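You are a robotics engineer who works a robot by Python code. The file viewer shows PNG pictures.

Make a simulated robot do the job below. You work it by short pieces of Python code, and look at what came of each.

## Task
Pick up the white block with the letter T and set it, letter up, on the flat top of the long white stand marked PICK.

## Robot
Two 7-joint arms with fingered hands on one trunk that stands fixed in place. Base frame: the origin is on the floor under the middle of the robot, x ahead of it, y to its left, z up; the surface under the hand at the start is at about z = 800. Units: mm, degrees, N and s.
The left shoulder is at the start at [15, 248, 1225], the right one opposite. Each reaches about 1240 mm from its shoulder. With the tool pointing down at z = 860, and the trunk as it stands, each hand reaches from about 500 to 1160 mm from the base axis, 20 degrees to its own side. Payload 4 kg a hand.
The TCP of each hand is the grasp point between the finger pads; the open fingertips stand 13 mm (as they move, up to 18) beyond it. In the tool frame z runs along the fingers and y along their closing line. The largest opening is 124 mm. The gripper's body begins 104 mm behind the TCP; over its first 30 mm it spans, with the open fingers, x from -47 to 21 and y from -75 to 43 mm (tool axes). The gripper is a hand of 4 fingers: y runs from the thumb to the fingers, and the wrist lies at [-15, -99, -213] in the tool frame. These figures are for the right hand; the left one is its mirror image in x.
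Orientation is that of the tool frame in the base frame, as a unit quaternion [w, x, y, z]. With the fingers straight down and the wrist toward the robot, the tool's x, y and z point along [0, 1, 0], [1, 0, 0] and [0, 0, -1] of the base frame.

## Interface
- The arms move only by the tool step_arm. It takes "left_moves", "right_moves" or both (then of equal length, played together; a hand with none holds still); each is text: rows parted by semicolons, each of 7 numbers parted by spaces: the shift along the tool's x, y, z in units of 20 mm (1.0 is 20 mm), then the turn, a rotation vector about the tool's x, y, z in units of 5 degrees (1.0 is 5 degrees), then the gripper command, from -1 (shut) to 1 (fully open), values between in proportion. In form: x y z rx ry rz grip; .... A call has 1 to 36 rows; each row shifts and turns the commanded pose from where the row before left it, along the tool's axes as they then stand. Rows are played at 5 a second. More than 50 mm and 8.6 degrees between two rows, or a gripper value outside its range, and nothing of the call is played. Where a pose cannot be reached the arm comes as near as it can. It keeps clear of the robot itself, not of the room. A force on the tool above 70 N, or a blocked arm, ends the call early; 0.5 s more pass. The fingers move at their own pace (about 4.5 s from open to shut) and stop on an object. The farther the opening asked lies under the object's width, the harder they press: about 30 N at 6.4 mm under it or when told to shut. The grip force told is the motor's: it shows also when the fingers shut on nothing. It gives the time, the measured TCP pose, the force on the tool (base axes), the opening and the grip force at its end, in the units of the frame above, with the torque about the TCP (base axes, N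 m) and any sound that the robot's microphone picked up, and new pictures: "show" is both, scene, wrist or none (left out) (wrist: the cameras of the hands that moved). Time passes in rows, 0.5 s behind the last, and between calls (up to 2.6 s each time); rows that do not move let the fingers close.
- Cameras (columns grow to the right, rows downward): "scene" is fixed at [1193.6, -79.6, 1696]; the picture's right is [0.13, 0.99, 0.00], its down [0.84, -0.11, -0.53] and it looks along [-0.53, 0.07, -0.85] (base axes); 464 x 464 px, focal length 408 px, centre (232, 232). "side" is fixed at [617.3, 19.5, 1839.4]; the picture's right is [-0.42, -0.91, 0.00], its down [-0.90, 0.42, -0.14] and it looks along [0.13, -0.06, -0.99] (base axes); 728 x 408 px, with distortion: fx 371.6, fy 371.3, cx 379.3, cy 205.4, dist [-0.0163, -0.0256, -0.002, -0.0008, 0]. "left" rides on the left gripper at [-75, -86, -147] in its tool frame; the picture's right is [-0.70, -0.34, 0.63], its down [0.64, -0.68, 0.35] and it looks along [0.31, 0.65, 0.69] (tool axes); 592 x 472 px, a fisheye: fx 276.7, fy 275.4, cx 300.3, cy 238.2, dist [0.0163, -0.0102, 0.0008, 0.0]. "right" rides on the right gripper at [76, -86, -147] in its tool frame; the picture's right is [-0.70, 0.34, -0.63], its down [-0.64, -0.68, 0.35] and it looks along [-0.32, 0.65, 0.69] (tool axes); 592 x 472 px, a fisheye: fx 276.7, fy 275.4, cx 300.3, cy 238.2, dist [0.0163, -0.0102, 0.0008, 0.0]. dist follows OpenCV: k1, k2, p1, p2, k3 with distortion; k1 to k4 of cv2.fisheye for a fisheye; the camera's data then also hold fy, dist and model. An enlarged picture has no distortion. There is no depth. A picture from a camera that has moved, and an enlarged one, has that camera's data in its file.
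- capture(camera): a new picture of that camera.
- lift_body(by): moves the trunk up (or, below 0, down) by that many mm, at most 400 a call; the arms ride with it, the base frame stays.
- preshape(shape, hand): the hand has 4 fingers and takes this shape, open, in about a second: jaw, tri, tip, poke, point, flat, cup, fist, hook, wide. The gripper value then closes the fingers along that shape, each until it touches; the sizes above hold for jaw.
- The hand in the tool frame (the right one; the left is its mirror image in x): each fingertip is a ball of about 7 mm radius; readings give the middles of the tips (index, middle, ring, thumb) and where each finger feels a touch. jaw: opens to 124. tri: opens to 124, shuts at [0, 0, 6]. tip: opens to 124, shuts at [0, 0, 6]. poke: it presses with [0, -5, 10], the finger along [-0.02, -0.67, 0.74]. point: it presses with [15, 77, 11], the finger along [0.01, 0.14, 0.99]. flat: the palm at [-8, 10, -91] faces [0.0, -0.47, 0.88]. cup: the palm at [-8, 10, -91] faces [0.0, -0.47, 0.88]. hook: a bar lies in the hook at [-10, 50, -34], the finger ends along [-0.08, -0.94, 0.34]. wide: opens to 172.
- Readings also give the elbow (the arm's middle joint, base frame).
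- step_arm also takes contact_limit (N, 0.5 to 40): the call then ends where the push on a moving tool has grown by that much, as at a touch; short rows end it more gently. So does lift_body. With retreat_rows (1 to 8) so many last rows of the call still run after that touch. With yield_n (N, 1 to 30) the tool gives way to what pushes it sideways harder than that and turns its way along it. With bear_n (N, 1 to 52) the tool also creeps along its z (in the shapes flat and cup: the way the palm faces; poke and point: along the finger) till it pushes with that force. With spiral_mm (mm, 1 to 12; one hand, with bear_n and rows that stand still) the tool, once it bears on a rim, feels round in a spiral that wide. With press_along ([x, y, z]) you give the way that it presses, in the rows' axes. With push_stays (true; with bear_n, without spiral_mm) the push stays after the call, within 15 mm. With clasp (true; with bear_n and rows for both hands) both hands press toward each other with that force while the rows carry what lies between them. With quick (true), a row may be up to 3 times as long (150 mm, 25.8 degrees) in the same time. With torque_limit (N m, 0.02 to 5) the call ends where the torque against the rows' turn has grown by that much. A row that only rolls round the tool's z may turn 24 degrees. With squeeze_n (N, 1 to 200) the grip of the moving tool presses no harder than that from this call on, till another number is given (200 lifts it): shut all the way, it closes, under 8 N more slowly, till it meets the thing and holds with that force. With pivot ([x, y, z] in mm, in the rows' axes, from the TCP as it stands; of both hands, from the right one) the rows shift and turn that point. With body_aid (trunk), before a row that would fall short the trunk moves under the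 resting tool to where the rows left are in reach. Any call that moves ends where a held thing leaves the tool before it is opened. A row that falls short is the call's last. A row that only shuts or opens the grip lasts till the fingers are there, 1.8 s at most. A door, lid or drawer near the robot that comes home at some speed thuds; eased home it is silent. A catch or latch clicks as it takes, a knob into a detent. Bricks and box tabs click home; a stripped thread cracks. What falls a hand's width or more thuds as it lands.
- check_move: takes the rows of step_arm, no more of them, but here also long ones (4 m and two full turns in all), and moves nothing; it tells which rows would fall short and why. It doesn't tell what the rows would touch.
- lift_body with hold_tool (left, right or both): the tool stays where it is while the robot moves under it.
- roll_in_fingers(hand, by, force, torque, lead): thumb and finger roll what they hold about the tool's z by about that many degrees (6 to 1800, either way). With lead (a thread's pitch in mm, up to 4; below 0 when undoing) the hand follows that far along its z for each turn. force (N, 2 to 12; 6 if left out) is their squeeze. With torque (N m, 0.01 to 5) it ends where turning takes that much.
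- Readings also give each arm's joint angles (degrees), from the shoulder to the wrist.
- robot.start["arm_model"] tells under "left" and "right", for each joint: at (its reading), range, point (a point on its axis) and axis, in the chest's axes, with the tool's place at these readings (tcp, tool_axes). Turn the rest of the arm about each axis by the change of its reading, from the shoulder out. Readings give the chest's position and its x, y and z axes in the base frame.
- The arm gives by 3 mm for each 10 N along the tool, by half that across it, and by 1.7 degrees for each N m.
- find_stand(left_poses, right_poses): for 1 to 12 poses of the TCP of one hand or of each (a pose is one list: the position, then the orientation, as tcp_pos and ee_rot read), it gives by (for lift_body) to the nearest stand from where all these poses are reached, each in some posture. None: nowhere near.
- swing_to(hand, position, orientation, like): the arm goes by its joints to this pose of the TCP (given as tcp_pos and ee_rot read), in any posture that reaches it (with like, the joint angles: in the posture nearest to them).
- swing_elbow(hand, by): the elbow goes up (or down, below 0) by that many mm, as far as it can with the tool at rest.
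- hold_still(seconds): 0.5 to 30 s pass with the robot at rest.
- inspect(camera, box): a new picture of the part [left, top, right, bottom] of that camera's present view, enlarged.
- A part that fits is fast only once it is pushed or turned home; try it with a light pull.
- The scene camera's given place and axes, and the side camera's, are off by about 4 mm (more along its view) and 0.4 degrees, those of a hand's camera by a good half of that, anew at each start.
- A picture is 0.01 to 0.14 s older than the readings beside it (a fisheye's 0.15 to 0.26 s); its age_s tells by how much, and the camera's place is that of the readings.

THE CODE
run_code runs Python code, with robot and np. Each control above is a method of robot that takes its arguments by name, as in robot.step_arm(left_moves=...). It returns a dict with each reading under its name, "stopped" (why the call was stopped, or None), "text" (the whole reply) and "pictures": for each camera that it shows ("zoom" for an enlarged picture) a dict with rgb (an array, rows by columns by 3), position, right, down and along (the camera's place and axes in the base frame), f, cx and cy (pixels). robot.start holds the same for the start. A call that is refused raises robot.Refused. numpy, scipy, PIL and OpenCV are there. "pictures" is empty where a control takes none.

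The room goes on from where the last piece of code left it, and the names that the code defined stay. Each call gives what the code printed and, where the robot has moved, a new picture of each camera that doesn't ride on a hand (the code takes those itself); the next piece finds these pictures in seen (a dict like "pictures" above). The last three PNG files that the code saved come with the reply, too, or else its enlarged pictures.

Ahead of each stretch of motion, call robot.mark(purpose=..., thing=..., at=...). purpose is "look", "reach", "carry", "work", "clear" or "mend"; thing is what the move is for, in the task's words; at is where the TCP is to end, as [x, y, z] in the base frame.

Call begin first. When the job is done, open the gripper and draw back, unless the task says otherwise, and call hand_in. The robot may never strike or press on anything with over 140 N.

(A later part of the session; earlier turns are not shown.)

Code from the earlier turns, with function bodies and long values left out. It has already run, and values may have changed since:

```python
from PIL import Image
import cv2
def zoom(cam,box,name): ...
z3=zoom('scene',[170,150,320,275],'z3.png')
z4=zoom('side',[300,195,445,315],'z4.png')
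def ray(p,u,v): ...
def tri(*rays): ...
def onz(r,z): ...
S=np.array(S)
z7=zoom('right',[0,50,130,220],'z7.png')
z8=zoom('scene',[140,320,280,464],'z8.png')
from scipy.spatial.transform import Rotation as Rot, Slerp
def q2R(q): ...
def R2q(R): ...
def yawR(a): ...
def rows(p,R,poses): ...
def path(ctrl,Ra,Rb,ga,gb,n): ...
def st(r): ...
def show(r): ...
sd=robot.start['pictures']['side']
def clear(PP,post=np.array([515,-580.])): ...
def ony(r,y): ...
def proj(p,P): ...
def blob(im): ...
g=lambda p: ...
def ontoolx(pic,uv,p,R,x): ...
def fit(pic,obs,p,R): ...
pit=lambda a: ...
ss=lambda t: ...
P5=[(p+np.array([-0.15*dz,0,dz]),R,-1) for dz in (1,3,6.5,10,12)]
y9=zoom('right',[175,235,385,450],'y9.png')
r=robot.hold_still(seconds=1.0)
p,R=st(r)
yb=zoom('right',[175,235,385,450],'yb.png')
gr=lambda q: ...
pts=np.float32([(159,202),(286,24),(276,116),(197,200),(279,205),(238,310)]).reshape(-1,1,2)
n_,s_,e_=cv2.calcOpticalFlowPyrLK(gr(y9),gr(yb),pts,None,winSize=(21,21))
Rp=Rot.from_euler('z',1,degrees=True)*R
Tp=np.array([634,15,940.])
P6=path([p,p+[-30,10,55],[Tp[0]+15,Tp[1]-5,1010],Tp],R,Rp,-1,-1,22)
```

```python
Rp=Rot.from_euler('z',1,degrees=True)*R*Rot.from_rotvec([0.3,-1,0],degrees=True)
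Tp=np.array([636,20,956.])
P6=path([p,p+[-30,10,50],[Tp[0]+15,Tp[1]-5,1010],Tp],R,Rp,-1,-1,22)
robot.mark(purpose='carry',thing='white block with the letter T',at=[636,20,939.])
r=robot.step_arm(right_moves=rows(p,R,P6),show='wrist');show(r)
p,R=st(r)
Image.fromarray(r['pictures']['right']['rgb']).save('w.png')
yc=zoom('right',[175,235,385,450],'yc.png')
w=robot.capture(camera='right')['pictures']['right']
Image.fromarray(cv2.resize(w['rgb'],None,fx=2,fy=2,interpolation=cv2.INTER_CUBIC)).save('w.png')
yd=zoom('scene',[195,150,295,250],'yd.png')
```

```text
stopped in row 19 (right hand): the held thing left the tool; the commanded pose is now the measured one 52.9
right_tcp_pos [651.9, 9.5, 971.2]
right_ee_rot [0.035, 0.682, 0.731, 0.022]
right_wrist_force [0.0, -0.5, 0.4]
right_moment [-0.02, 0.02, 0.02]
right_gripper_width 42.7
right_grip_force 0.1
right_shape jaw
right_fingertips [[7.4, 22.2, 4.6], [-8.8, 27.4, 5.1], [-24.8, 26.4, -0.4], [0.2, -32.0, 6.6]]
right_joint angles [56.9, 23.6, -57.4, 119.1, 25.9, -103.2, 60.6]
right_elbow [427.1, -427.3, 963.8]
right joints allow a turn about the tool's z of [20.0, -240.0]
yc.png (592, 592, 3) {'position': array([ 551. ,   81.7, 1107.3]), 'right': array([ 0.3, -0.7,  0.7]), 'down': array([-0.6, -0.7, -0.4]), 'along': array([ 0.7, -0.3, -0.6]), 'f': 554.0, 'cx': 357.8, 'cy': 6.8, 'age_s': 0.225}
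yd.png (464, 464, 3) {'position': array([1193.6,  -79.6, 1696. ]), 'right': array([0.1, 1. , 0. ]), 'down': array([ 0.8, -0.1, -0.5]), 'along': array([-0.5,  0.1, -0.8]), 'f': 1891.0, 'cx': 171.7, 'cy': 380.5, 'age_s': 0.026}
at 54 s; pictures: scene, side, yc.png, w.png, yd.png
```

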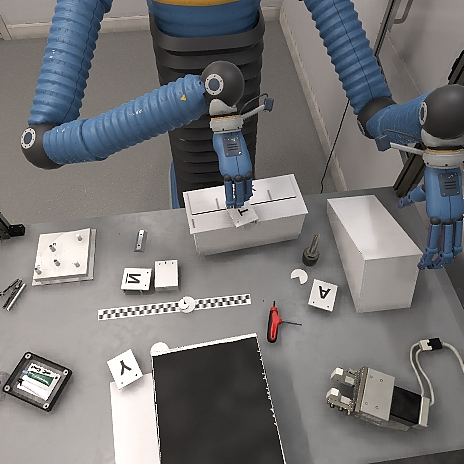

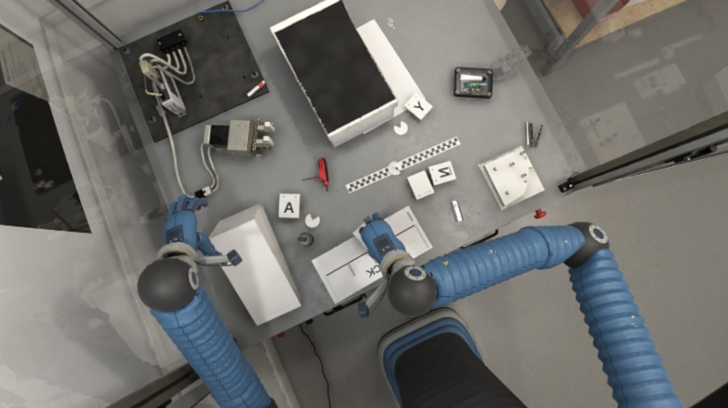

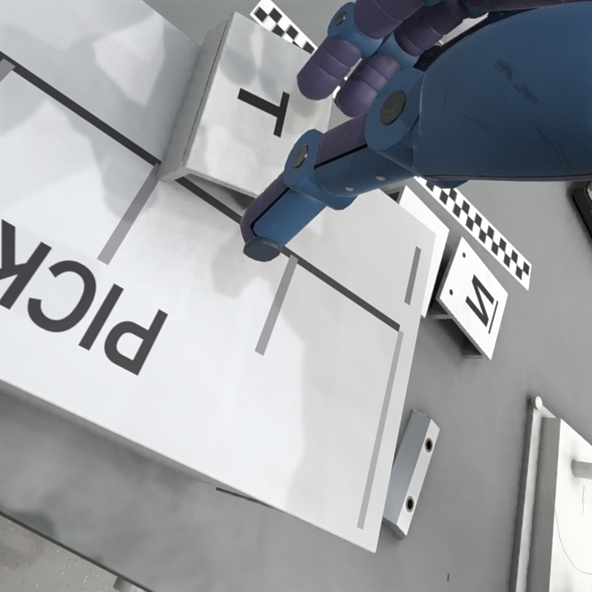

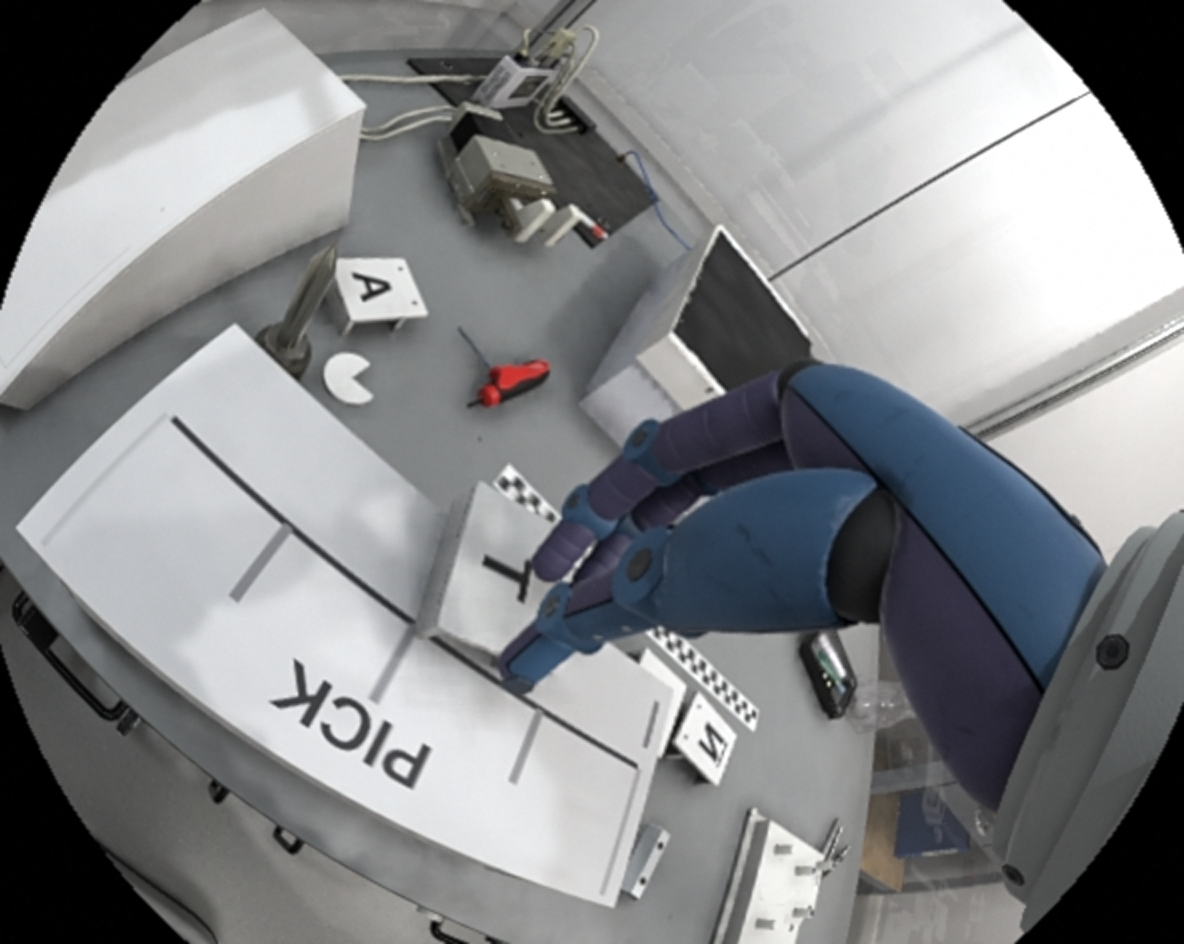

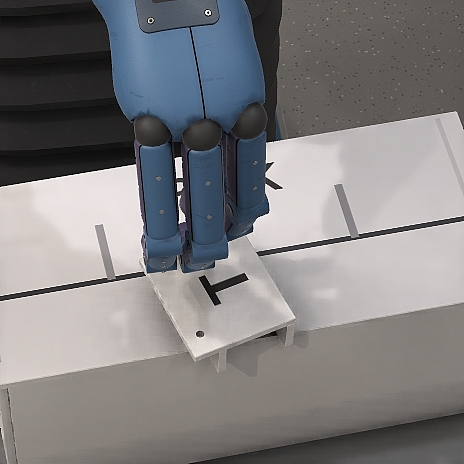

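```python
r=robot.hold_still(seconds=0.5);show(r);p,R=st(r)
ye=zoom('right',[195,225,345,375],'ye.png')
yf=zoom('scene',[205,170,283,248],'yf.png')
yg=zoom('side',[340,200,410,270],'yg.png')
print('stand corners')
for uv,a_,b_ in zip([(615,906),(17,527),(235,324),(673,691)],[(40,169),(381.5,113),(427,233),(63.5,297.5)],[(568,177),(237,370),(157.5,224),(485.5,37)]):
    rr=ray(w,uv[0]/2,uv[1]/2);print(tri(rr,ray(z3,*a_),ray(z4,*b_)),onz(rr,914))
print(tri(ray(yc,375,552),ray(z7,80,501)),tri(ray(yc,437,235),ray(z7,293,430)))
```

```text
None 54.6
right_tcp_pos [652.1, 9.5, 971.3]
right_ee_rot [0.034, 0.682, 0.731, 0.022]
right_wrist_force [1.0, 0.0, -0.8]
right_mean force [0.13, 0.2, -0.18]
right_moment [0.0, 0.01, -0.02]
right_gripper_width 0.2
right_grip_force 0.5
right_shape jaw
right_fingertips [[8.1, 3.2, 6.4], [-8.6, 2.4, 5.4], [-25.1, 6.2, 0.6], [-0.5, -9.2, 6.5]]
right_joint angles [57.0, 23.6, -57.4, 119.0, 26.0, -103.3, 60.6]
right_elbow [427.0, -425.5, 966.1]
ye.png (592, 592, 3) {'position': array([ 551. ,   81.7, 1107.4]), 'right': array([ 0.3, -0.7,  0.7]), 'down': array([-0.6, -0.7, -0.4]), 'along': array([ 0.7, -0.3, -0.6]), 'f': 954.1, 'cx': 419.7, 'cy': 47.9, 'age_s': 0.208}
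yf.png (464, 464, 3) {'position': array([1193.6,  -79.6, 1696. ]), 'right': array([0.1, 1. , 0. ]), 'down': array([ 0.8, -0.1, -0.5]), 'along': array([-0.5,  0.1, -0.8]), 'f': 2424.4, 'cx': 160.6, 'cy': 368.8, 'age_s': 0.035}
yg.png (409, 728, 3) {'position': array([ 617.3,   19.5, 1839.4]), 'right': array([-0.4, -0.9,  0. ]), 'down': array([-0.9,  0.4, -0.1]), 'along': array([ 0.1, -0.1, -1. ]), 'f': 2164.8, 'cx': 389.0, 'cy': 31.3, 'age_s': 0.027}
stand corners
(array([ 580.3, -114. ,  912.8]), [2.3, 5.3, 4.6]) [ 578.8 -110.   914. ]
(array([558.4, 160.8, 916. ]), [2.0, 3.4, 4.1]) [556.5 161.9 914. ]
(array([676.8, 171.6, 912.7]), [1.7, 4.0, 4.2]) [674.2 171.6 914. ]
(array([ 699.3, -104.8,  911.1]), [2.0, 5.2, 4.8]) [695.1 -99.8 914. ]
(array([ 578.2, -111.3,  912.6]), [0.0, 0.0]) (array([ 696.7, -102.6,  912.7]), [0.3, 0.3])
at 55 s; pictures: scene, side, ye.png, yf.png, yg.png
```

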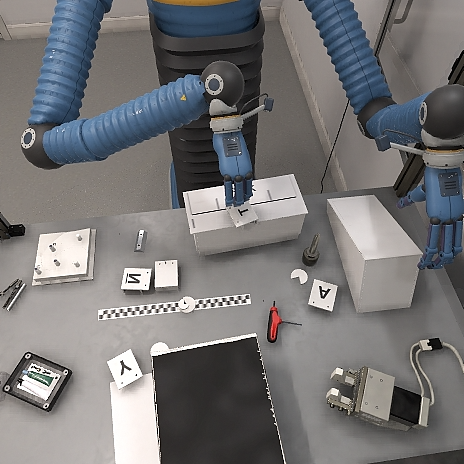

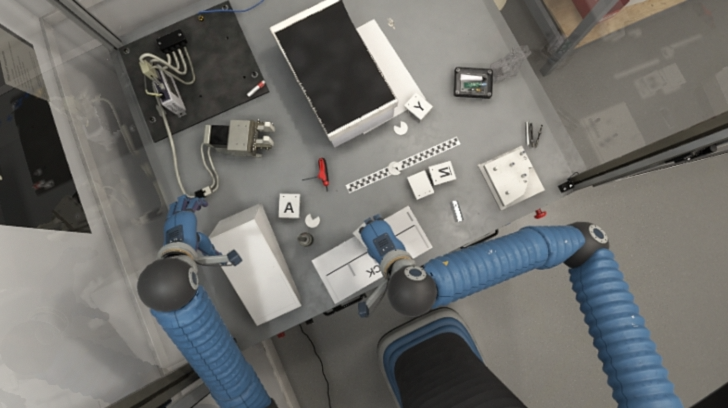

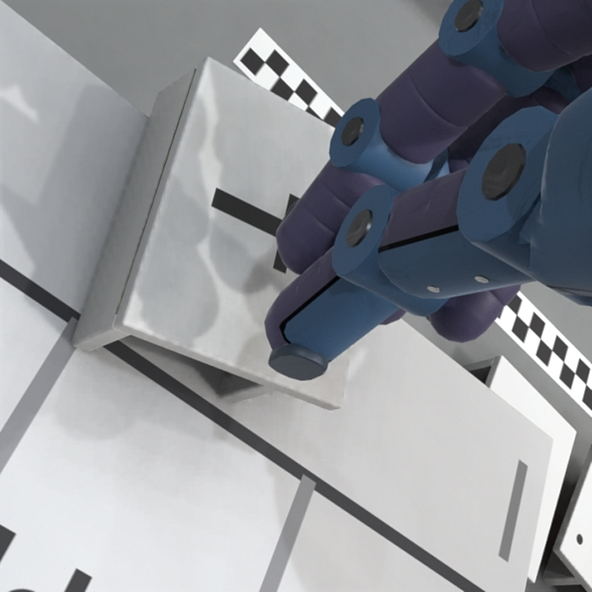

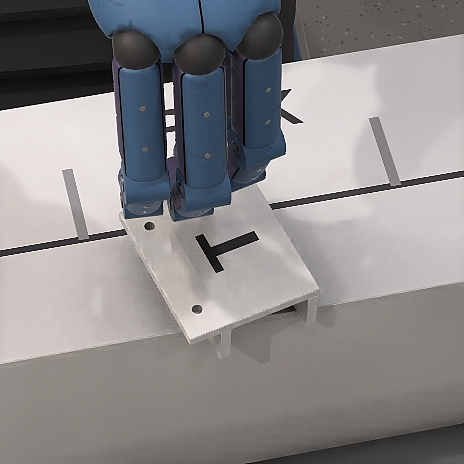

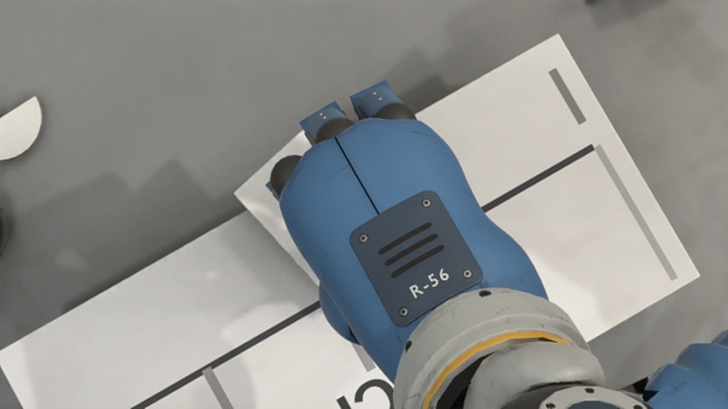

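```python
x=fit(ye,dict(nl=(123,321),fl=(208,57),nr=(342,403),nlb=(73,346),flb=(159,92)),p,R)
Qb=R*Rot.from_rotvec(x[3:],degrees=True);print(Qb.apply([0,100,0]),Qb.apply([0,0,100]),p+R.apply(x[:3]))
for z in (933,935,937):
    D=np.array([onz(ray(ye,*uv),z) for uv in [(342,403),(123,321),(208,57)]]);d=np.diff(D,axis=0);print(z,(D[0]+D[2])/2,np.linalg.norm(d,axis=1),np.degrees(np.arctan2(d[:,1],d[:,0])))
D=np.array([onz(ray(yf,*uv),935.5) for uv in [(119,213),(190,339),(319,288)]]);d=np.diff(D,axis=0);print('scene',D,(D[0]+D[2])/2,np.linalg.norm(d,axis=1),np.degrees(np.arctan2(d[:,1],d[:,0])))
print(tri(ray(yf,119,213),ray(ye,342,403)),tri(ray(yf,319,288),ray(ye,208,57),ray(yg,234,192)))
print(R.apply([0,0,100]),R.apply([0,100,0]))
yh=zoom('scene',[140,320,284,464],'yh.png')
```

```text
pose in tool [  5.9  16.8  39.1   4.1   1.  -13.9] res [ 0.5  0.6 -1.5  0.1  0.5  1.2  0.1 -1.9  0.2  0.1]
nl [ 24.5 -20.5  36.2] [632.9  31.9 933.1]
fl [39.8 41.2 40.6] [693.6  51.5 933.3]
fr [-12.6  54.2  42. ] [710.2   0.1 933.9]
nr [-28.   -7.6  37.6] [649.4 -19.5 933.7]
nlb [ 24.6 -22.2  58.7] [633.   31.7 910.6]
flb [40.  39.6 63.1] [693.8  51.3 910.8]
[95.2 30.7  0.3] [   0.6   -1.1 -100. ] [671.5  16.  933.5]
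933 [672.1  15.8 933. ] [54.4 64.1] [108.2  17.4]
935 [670.7  16.5 935. ] [53.8 63.4] [108.2  17.4]
937 [669.3  17.3 937. ] [53.2 62.7] [108.2  17.4]
scene [[646.4 -24.  935.5]
 [707.3  -4.7 935.5]
 [690.9  46.8 935.5]] [668.6  11.4 935.5] [64.  54.1] [ 17.5 107.7]
(array([647.9, -21.5, 935.1]), [3.0, 3.0]) (array([694.2,  50.4, 936. ]), [4.5, 2.2, 4.6])
[  8.   -1.4 -99.7] [99.4  7.   7.8]
yh.png (464, 464, 3) {'position': array([1193.6,  -79.6, 1696. ]), 'right': array([0.1, 1. , 0. ]), 'down': array([ 0.8, -0.1, -0.5]), 'along': array([-0.5,  0.1, -0.8]), 'f': 1313.2, 'cx': 296.4, 'cy': -283.6, 'age_s': 0.035}
at 55 s; pictures: yh.png
```

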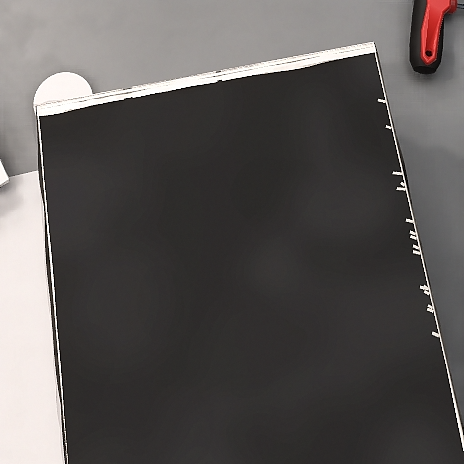

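```python
Rg=yawR(17.7)*pit(5.5);Gp=np.array([672.0,16.0,934.0])
sl=Slerp([0,1],Rot.concatenate([R,Rg]));P7=[]
for k in range(1,25):
    s=ss(k/19);b=ss((k-16)/8)
    P7.append((p+(Gp-p)*np.array([s,s,b]),sl(s),0.52))
m=rows(p,R,P7);ck=robot.check_move(right_moves=m)['text'];print(ck)
if ck.startswith('every'):
    robot.mark(purpose='mend',thing='white block with the letter T',at=Gp.tolist())
    r=robot.step_arm(right_moves=m,contact_limit=4);show(r)
    p,R=st(r)
    yi=zoom('right',[195,205,385,400],'yi.png')
    yj=zoom('scene',[205,170,283,248],'yj.png')
```

```text
every row is in reach
right fingertips at the last pose, as now bent (base frame): [[674.0, 25.0, 928.0], [680.0, 9.0, 929.0], [687.0, -5.0, 934.0], [666.0, 14.0, 927.0]]
None 60.0
right_tcp_pos [672.9, 17.3, 935.6]
right_ee_rot [0.029, 0.591, 0.805, 0.038]
right_wrist_force [0.7, 0.0, 0.8]
right_moment [0.01, -0.01, -0.02]
right_gripper_width 94.0
right_grip_force 0.1
right_shape jaw
right_fingertips [[7.9, 54.2, 4.7], [-9.4, 54.3, 5.1], [-26.5, 54.9, 0.5], [-0.2, -54.4, 4.6]]
right_joint angles [54.3, 26.2, -57.2, 116.4, 29.6, -89.0, 49.3]
right_elbow [412.9, -448.9, 953.3]
right joints allow a turn about the tool's z of [40.0, -230.0]
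yi.png (592, 592, 3) {'position': array([ 556. ,   58.4, 1072.4]), 'right': array([ 0.5, -0.6,  0.7]), 'down': array([-0.4, -0.8, -0.4]), 'along': array([ 0.8, -0.1, -0.6]), 'f': 714.6, 'cx': 330.1, 'cy': 90.7, 'age_s': 0.211}
yj.png (464, 464, 3) {'position': array([1193.6,  -79.6, 1696. ]), 'right': array([0.1, 1. , 0. ]), 'down': array([ 0.8, -0.1, -0.5]), 'along': array([-0.5,  0.1, -0.8]), 'f': 2424.4, 'cx': 160.6, 'cy': 368.8, 'age_s': 0.038}
at 60 s; pictures: scene, side, yi.png, yj.png
```

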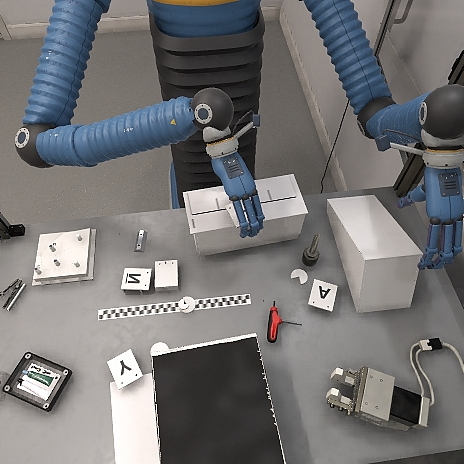

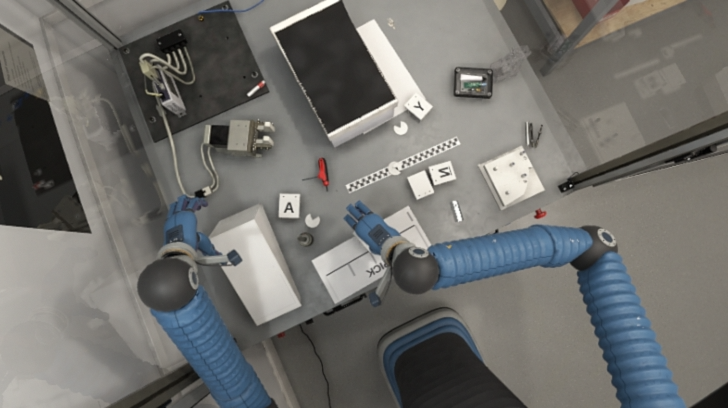

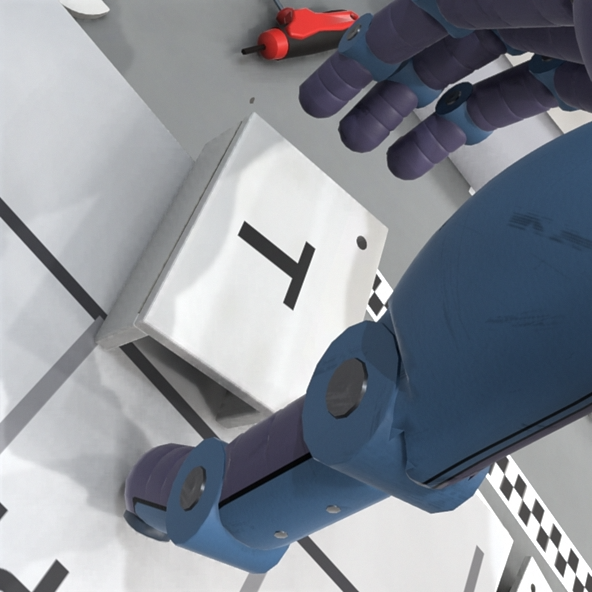

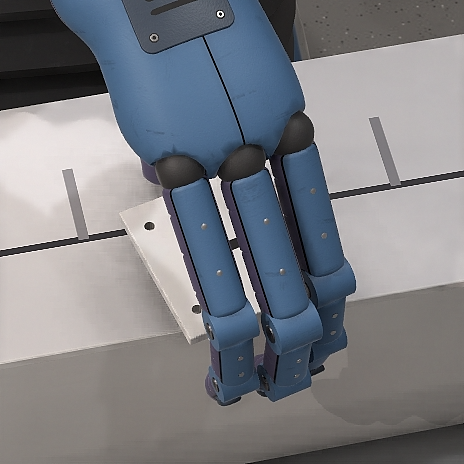

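```python
x=fit(yi,dict(nl=(141,320),fl=(254,112),fr=(389,230),nlb=(96,341),flb=(207,142)),p,R)
```

```text
pose in tool [-3.2 -3.4 -0.4  4.7 -0.7 -0.1] res [ 1.2  0.4 -0.6  0.5  0.2 -1.  -1.8 -0.6  1.1  0.7]
nl [ 23.7 -35.3  -2.7] [632.   29.3 934.9]
fl [23.8 28.3  2.5] [692.9  48.5 935.8]
fr [-30.2  28.4   1.9] [709.1  -3.  936.5]
nr [-30.3 -35.2  -3.4] [648.3 -22.2 935.6]
nlb [ 23.5 -37.1  19.7] [632.4  29.1 912.4]
flb [23.5 26.5 24.9] [693.3  48.3 913.3]
at 60 s; pictures: none, as the robot has not moved
```

```python
robot.mark(purpose='mend',thing='white block with the letter T',at=(p+R.apply([-2,-2,1])).tolist())
r=robot.step_arm(right_moves='-0.1 -0.1 0.05 0 0 0 -1; '+'; '.join(['0 0 0 0 0 0 -1']*12),squeeze_n=8);show(r)
p,R=st(r)
yi=zoom('right',[195,205,385,400],'yi.png')
yj=zoom('scene',[205,170,283,248],'yj.png')
```

```text
None 63.5
right_tcp_pos [671.4, 14.2, 934.3]
right_ee_rot [0.028, 0.591, 0.805, 0.037]
right_wrist_force [-1.0, 0.3, 2.3]
right_mean force [-0.02, 0.05, 0.96]
right_moment [-0.01, 0.08, -0.03]
right_gripper_width 69.0
right_grip_force 8.3
right_shape jaw
right_fingertips [[8.7, 38.6, 4.9], [-8.1, 38.5, 4.4], [-25.9, 38.9, -0.1], [0.0, -45.3, 5.1]]
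right_touch [[8.0, 33.5, 3.7], [-7.8, 32.8, 3.8], [-26.1, 32.2, -0.9], [0.9, -30.3, -5.7]]
right_joint angles [54.6, 26.8, -57.7, 116.5, 29.9, -88.6, 49.7]
right_elbow [411.2, -455.1, 952.7]
right joints allow a turn about the tool's z of [40.0, -230.0]
yi.png (592, 592, 3) {'position': array([ 555.5,   55.4, 1070. ]), 'right': array([ 0.5, -0.6,  0.7]), 'down': array([-0.4, -0.8, -0.4]), 'along': array([ 0.8, -0.1, -0.6]), 'f': 714.6, 'cx': 330.1, 'cy': 90.7, 'age_s': 0.21}
yj.png (464, 464, 3) {'position': array([1193.6,  -79.6, 1696. ]), 'right': array([0.1, 1. , 0. ]), 'down': array([ 0.8, -0.1, -0.5]), 'along': array([-0.5,  0.1, -0.8]), 'f': 2424.4, 'cx': 160.6, 'cy': 368.8, 'age_s': 0.037}
at 64 s; pictures: scene, side, yi.png, yj.png
```

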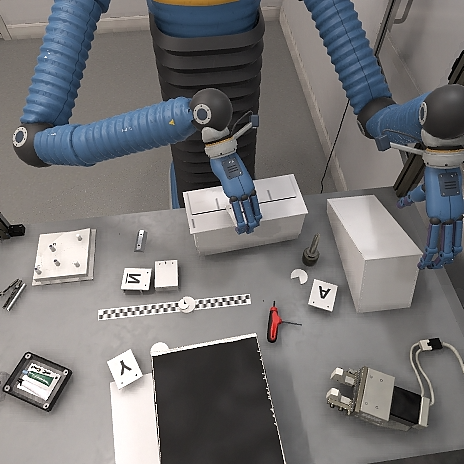

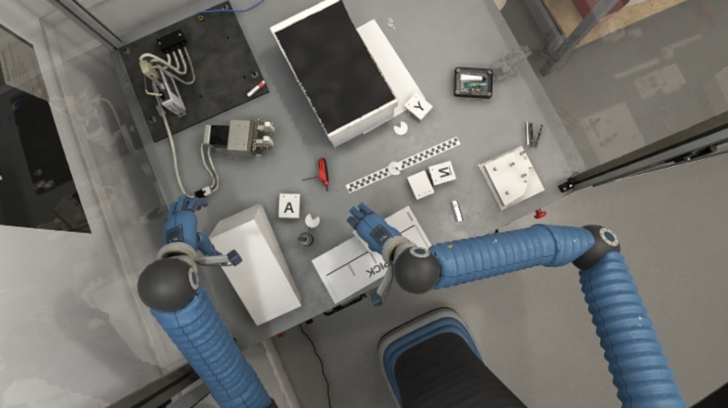

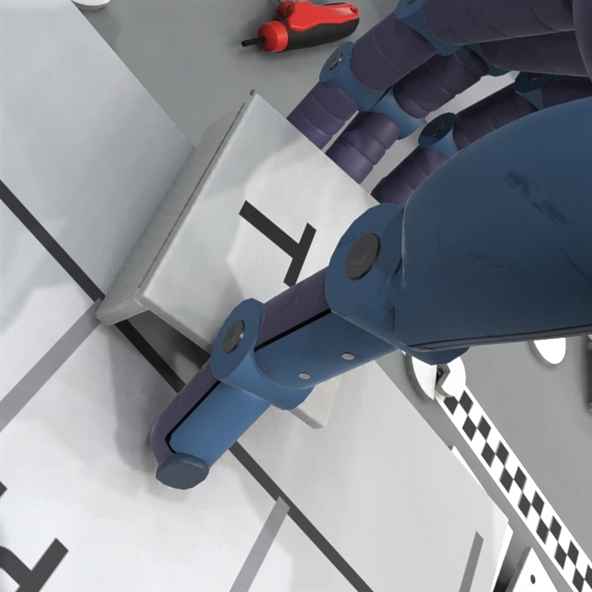

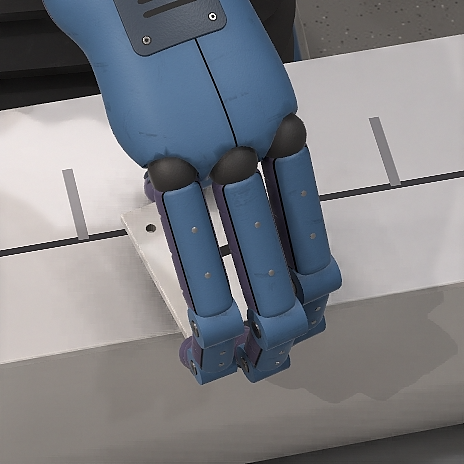

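```python
Rp=Rot.from_euler('z',-12.5,degrees=True)*R
Tp=np.array([628.5,18,934.0])
P8=path([p,p+[-2,0,13],Tp+[0,0,13],Tp],R,Rp,-1,-1,13)
robot.mark(purpose='carry',thing='white block with the letter T',at=Tp.tolist())
r=robot.step_arm(right_moves=rows(p,R,P8+[P8[-1]]*2),contact_limit=4);show(r)
p,R=st(r)
yi=zoom('right',[195,205,385,400],'yi.png')
yj=zoom('scene',[205,160,283,238],'yj.png')
```

```text
None 66.8
right_tcp_pos [630.1, 17.7, 934.5]
right_ee_rot [0.031, 0.673, 0.738, 0.034]
right_wrist_force [0.2, -0.2, 2.0]
right_mean force [0.07, 0.78, 2.09]
right_moment [-0.02, 0.08, -0.02]
right_gripper_width 69.0
right_grip_force 7.9
right_shape jaw
right_fingertips [[8.7, 38.6, 4.9], [-8.1, 38.5, 4.4], [-25.9, 38.9, -0.1], [0.0, -45.3, 5.1]]
right_touch [[8.2, 32.9, 4.2], [-7.6, 34.1, 3.6], [-25.6, 34.0, 0.1], [2.1, -29.1, -5.5]]
right_joint angles [52.7, 24.3, -58.7, 121.5, 22.2, -100.8, 61.4]
right_elbow [408.6, -431.7, 937.6]
right joints allow a turn about the tool's z of [20.0, -250.0]
yi.png (592, 592, 3) {'position': array([ 523.7,   83.7, 1070.5]), 'right': array([ 0.3, -0.7,  0.7]), 'down': array([-0.6, -0.7, -0.4]), 'along': array([ 0.7, -0.2, -0.6]), 'f': 714.6, 'cx': 330.1, 'cy': 90.7, 'age_s': 0.21}
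yj.png (464, 464, 3) {'position': array([1193.6,  -79.6, 1696. ]), 'right': array([0.1, 1. , 0. ]), 'down': array([ 0.8, -0.1, -0.5]), 'along': array([-0.5,  0.1, -0.8]), 'f': 2424.4, 'cx': 160.6, 'cy': 428.3, 'age_s': 0.037}
at 67 s; pictures: scene, side, yi.png, yj.png
```

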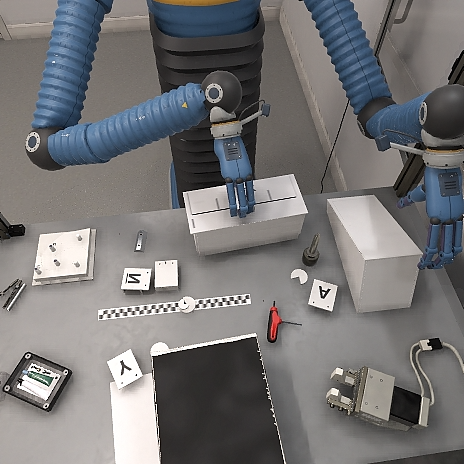

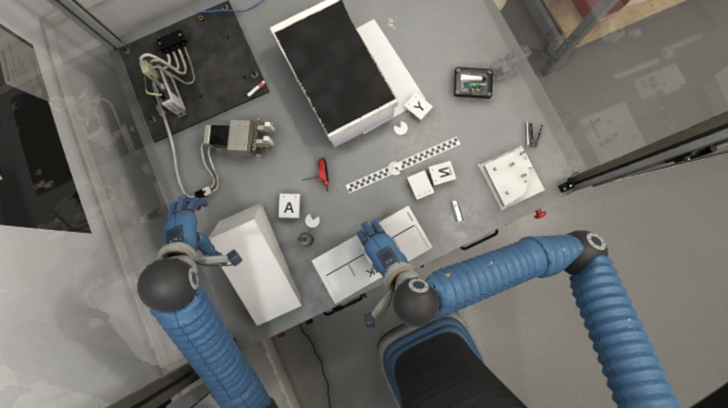

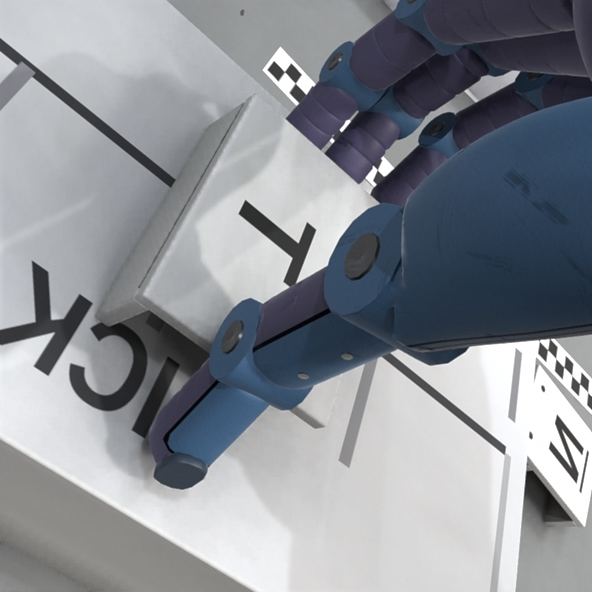

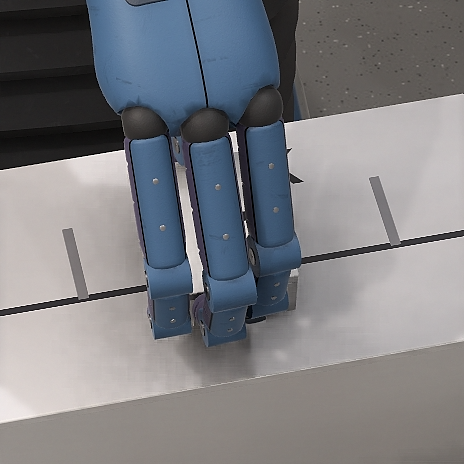

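```python
E=p+np.array([10,-90,120.])
P9=path([p,p+[0,0,100],E],R,R,0.7,1,11)
ck=robot.check_move(right_moves=rows(p,R,P9))['text'];print(ck)
robot.mark(purpose='clear',thing='white block with the letter T',at=E.tolist())
r=robot.step_arm(right_moves='0 0 0 0 0 0 0.65');show(r)
if ck.startswith('every') and not r.get('right_touch') and r['right_gripper_width']>88:
    r=robot.step_arm(right_moves=rows(p,R,P9));show(r)
p,R=st(r)
yi=zoom('right',[60,130,330,400],'yi.png')
yj=zoom('scene',[170,150,320,275],'yj.png')
yk=zoom('side',[300,195,445,315],'yk.png')
```

```text
every row is in reach
right fingertips at the last pose, as now bent (base frame): [[676.0, -61.0, 1051.0], [678.0, -77.0, 1051.0], [679.0, -95.0, 1056.0], [594.0, -76.0, 1042.0]]
None 68.7
right_tcp_pos [629.1, 16.5, 931.6]
right_ee_rot [0.032, 0.673, 0.738, 0.035]
right_wrist_force [0.0, -0.1, -0.3]
right_mean force [0.05, 0.17, 0.89]
right_moment [0.01, 0.01, -0.03]
right_gripper_width 103.2
right_grip_force 0.1
right_shape jaw
right_fingertips [[8.4, 58.1, 4.9], [-9.5, 58.6, 5.2], [-25.8, 59.1, 0.5], [-0.2, -59.0, 3.5]]
right_joint angles [52.6, 24.3, -58.7, 121.5, 22.0, -100.7, 61.5]
right_elbow [404.5, -432.5, 935.9]
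right joints allow a turn about the tool's z of [20.0, -250.0]
None 71.3
right_tcp_pos [639.6, -71.8, 1051.9]
right_ee_rot [0.031, 0.673, 0.739, 0.035]
right_wrist_force [-0.5, 1.6, -0.6]
right_moment [-0.03, -0.01, 0.0]
right_gripper_width 116.5
right_grip_force 0.0
right_shape jaw
right_fingertips [[8.0, 68.0, 5.0], [-8.5, 69.0, 5.4], [-25.1, 69.3, 1.4], [-0.3, -66.9, 1.6]]
right_joint angles [58.5, 30.6, -48.0, 125.6, 34.9, -105.8, 56.4]
right_elbow [416.8, -490.9, 996.1]
right joints allow a turn about the tool's z of [90.0, -240.0]
yi.png (592, 592, 3) {'position': array([ 534. ,   -6.3, 1188.5]), 'right': array([ 0.3, -0.7,  0.7]), 'down': array([-0.6, -0.7, -0.4]), 'along': array([ 0.7, -0.2, -0.6]), 'f': 385.1, 'cx': 545.0, 'cy': 221.5, 'age_s': 0.212}
yj.png (464, 464, 3) {'position': array([1193.6,  -79.6, 1696. ]), 'right': array([0.1, 1. , 0. ]), 'down': array([ 0.8, -0.1, -0.5]), 'along': array([-0.5,  0.1, -0.8]), 'f': 1260.7, 'cx': 191.8, 'cy': 292.3, 'age_s': 0.025}
yk.png (409, 728, 3) {'position': array([ 617.3,   19.5, 1839.4]), 'right': array([-0.4, -0.9,  0. ]), 'down': array([-0.9,  0.4, -0.1]), 'along': array([ 0.1, -0.1, -1. ]), 'f': 1260.0, 'cx': 386.9, 'cy': 35.1, 'age_s': 0.023}
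at 72 s; pictures: scene, side, yi.png, yj.png, yk.png
```

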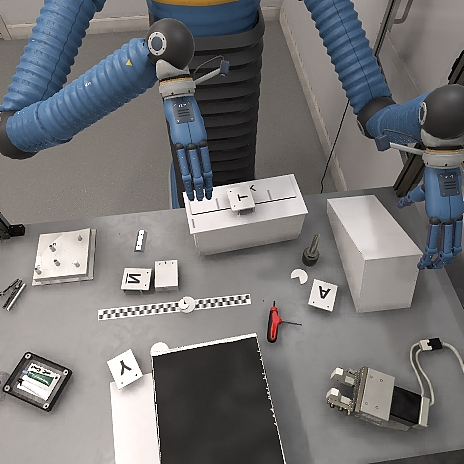

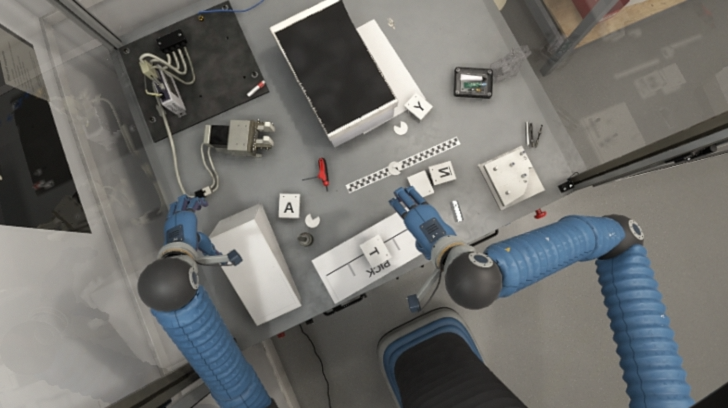

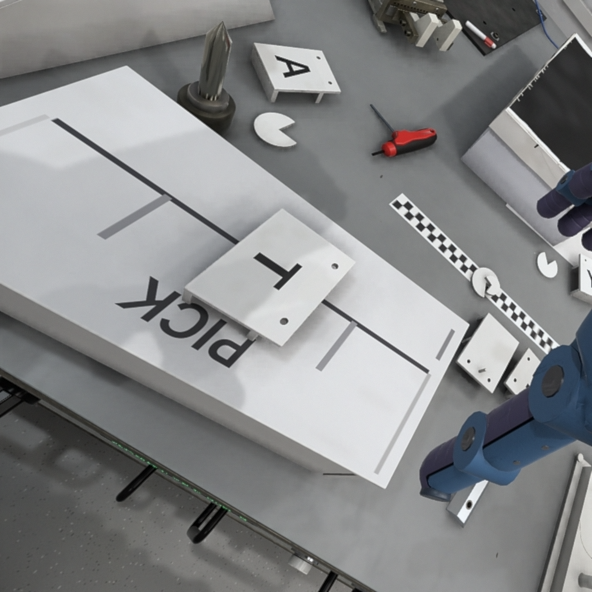

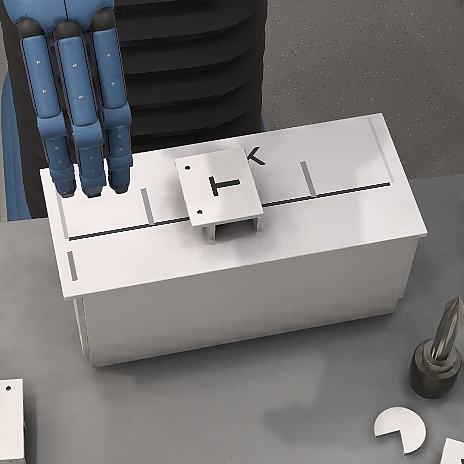

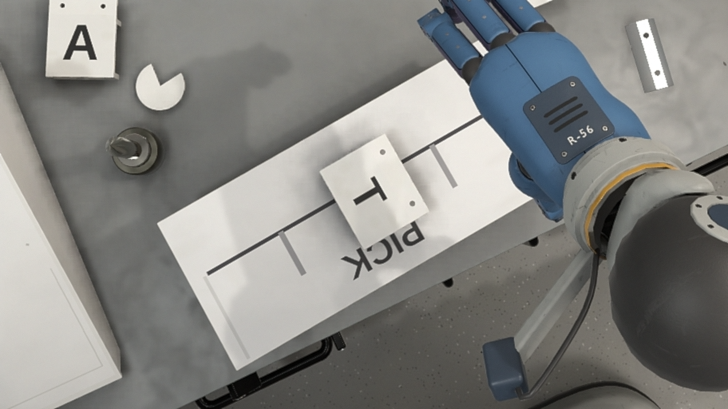

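```python
for a_,b_ in zip([(174,158),(243,147),(263,212),(192,225)],[(430,209),(364,249),(319,171),(385,133)]): print(tri(ray(yj,*a_),ray(yk,*b_))[0])
print('stand top by the same cameras',S.mean(0))
o=np.array([onz(ray(z8,27,70),920),onz(ray(z8,362,22),920)]);n_=np.array([onz(ray(yh,35,106),920),onz(ray(yh,373,42),920)])
an=lambda d:np.degrees(np.arctan2(d[1],d[0]))
print('box near corners moved',n_-o,'turn',an(n_[1]-n_[0])-an(o[1]-o[0]),'far corner',onz(ray(sd,271,27),920)-onz(ray(sd,279,28),920))
```

```text
[605.4 -12.3 945.4]
[599.8  41.4 943.2]
[662.6  46.9 944. ]
[667.2  -6.5 943.7]
stand top by the same cameras [631.1  27.9 918.9]
box near corners moved [[22.6  8.1  0. ]
 [13.7  8.6  0. ]] turn 2.518135625346062 far corner [12.  18.4  0. ]
at 72 s; pictures: none, as the robot has not moved
```

Request:
hand_in()

```text
Handed in.
```

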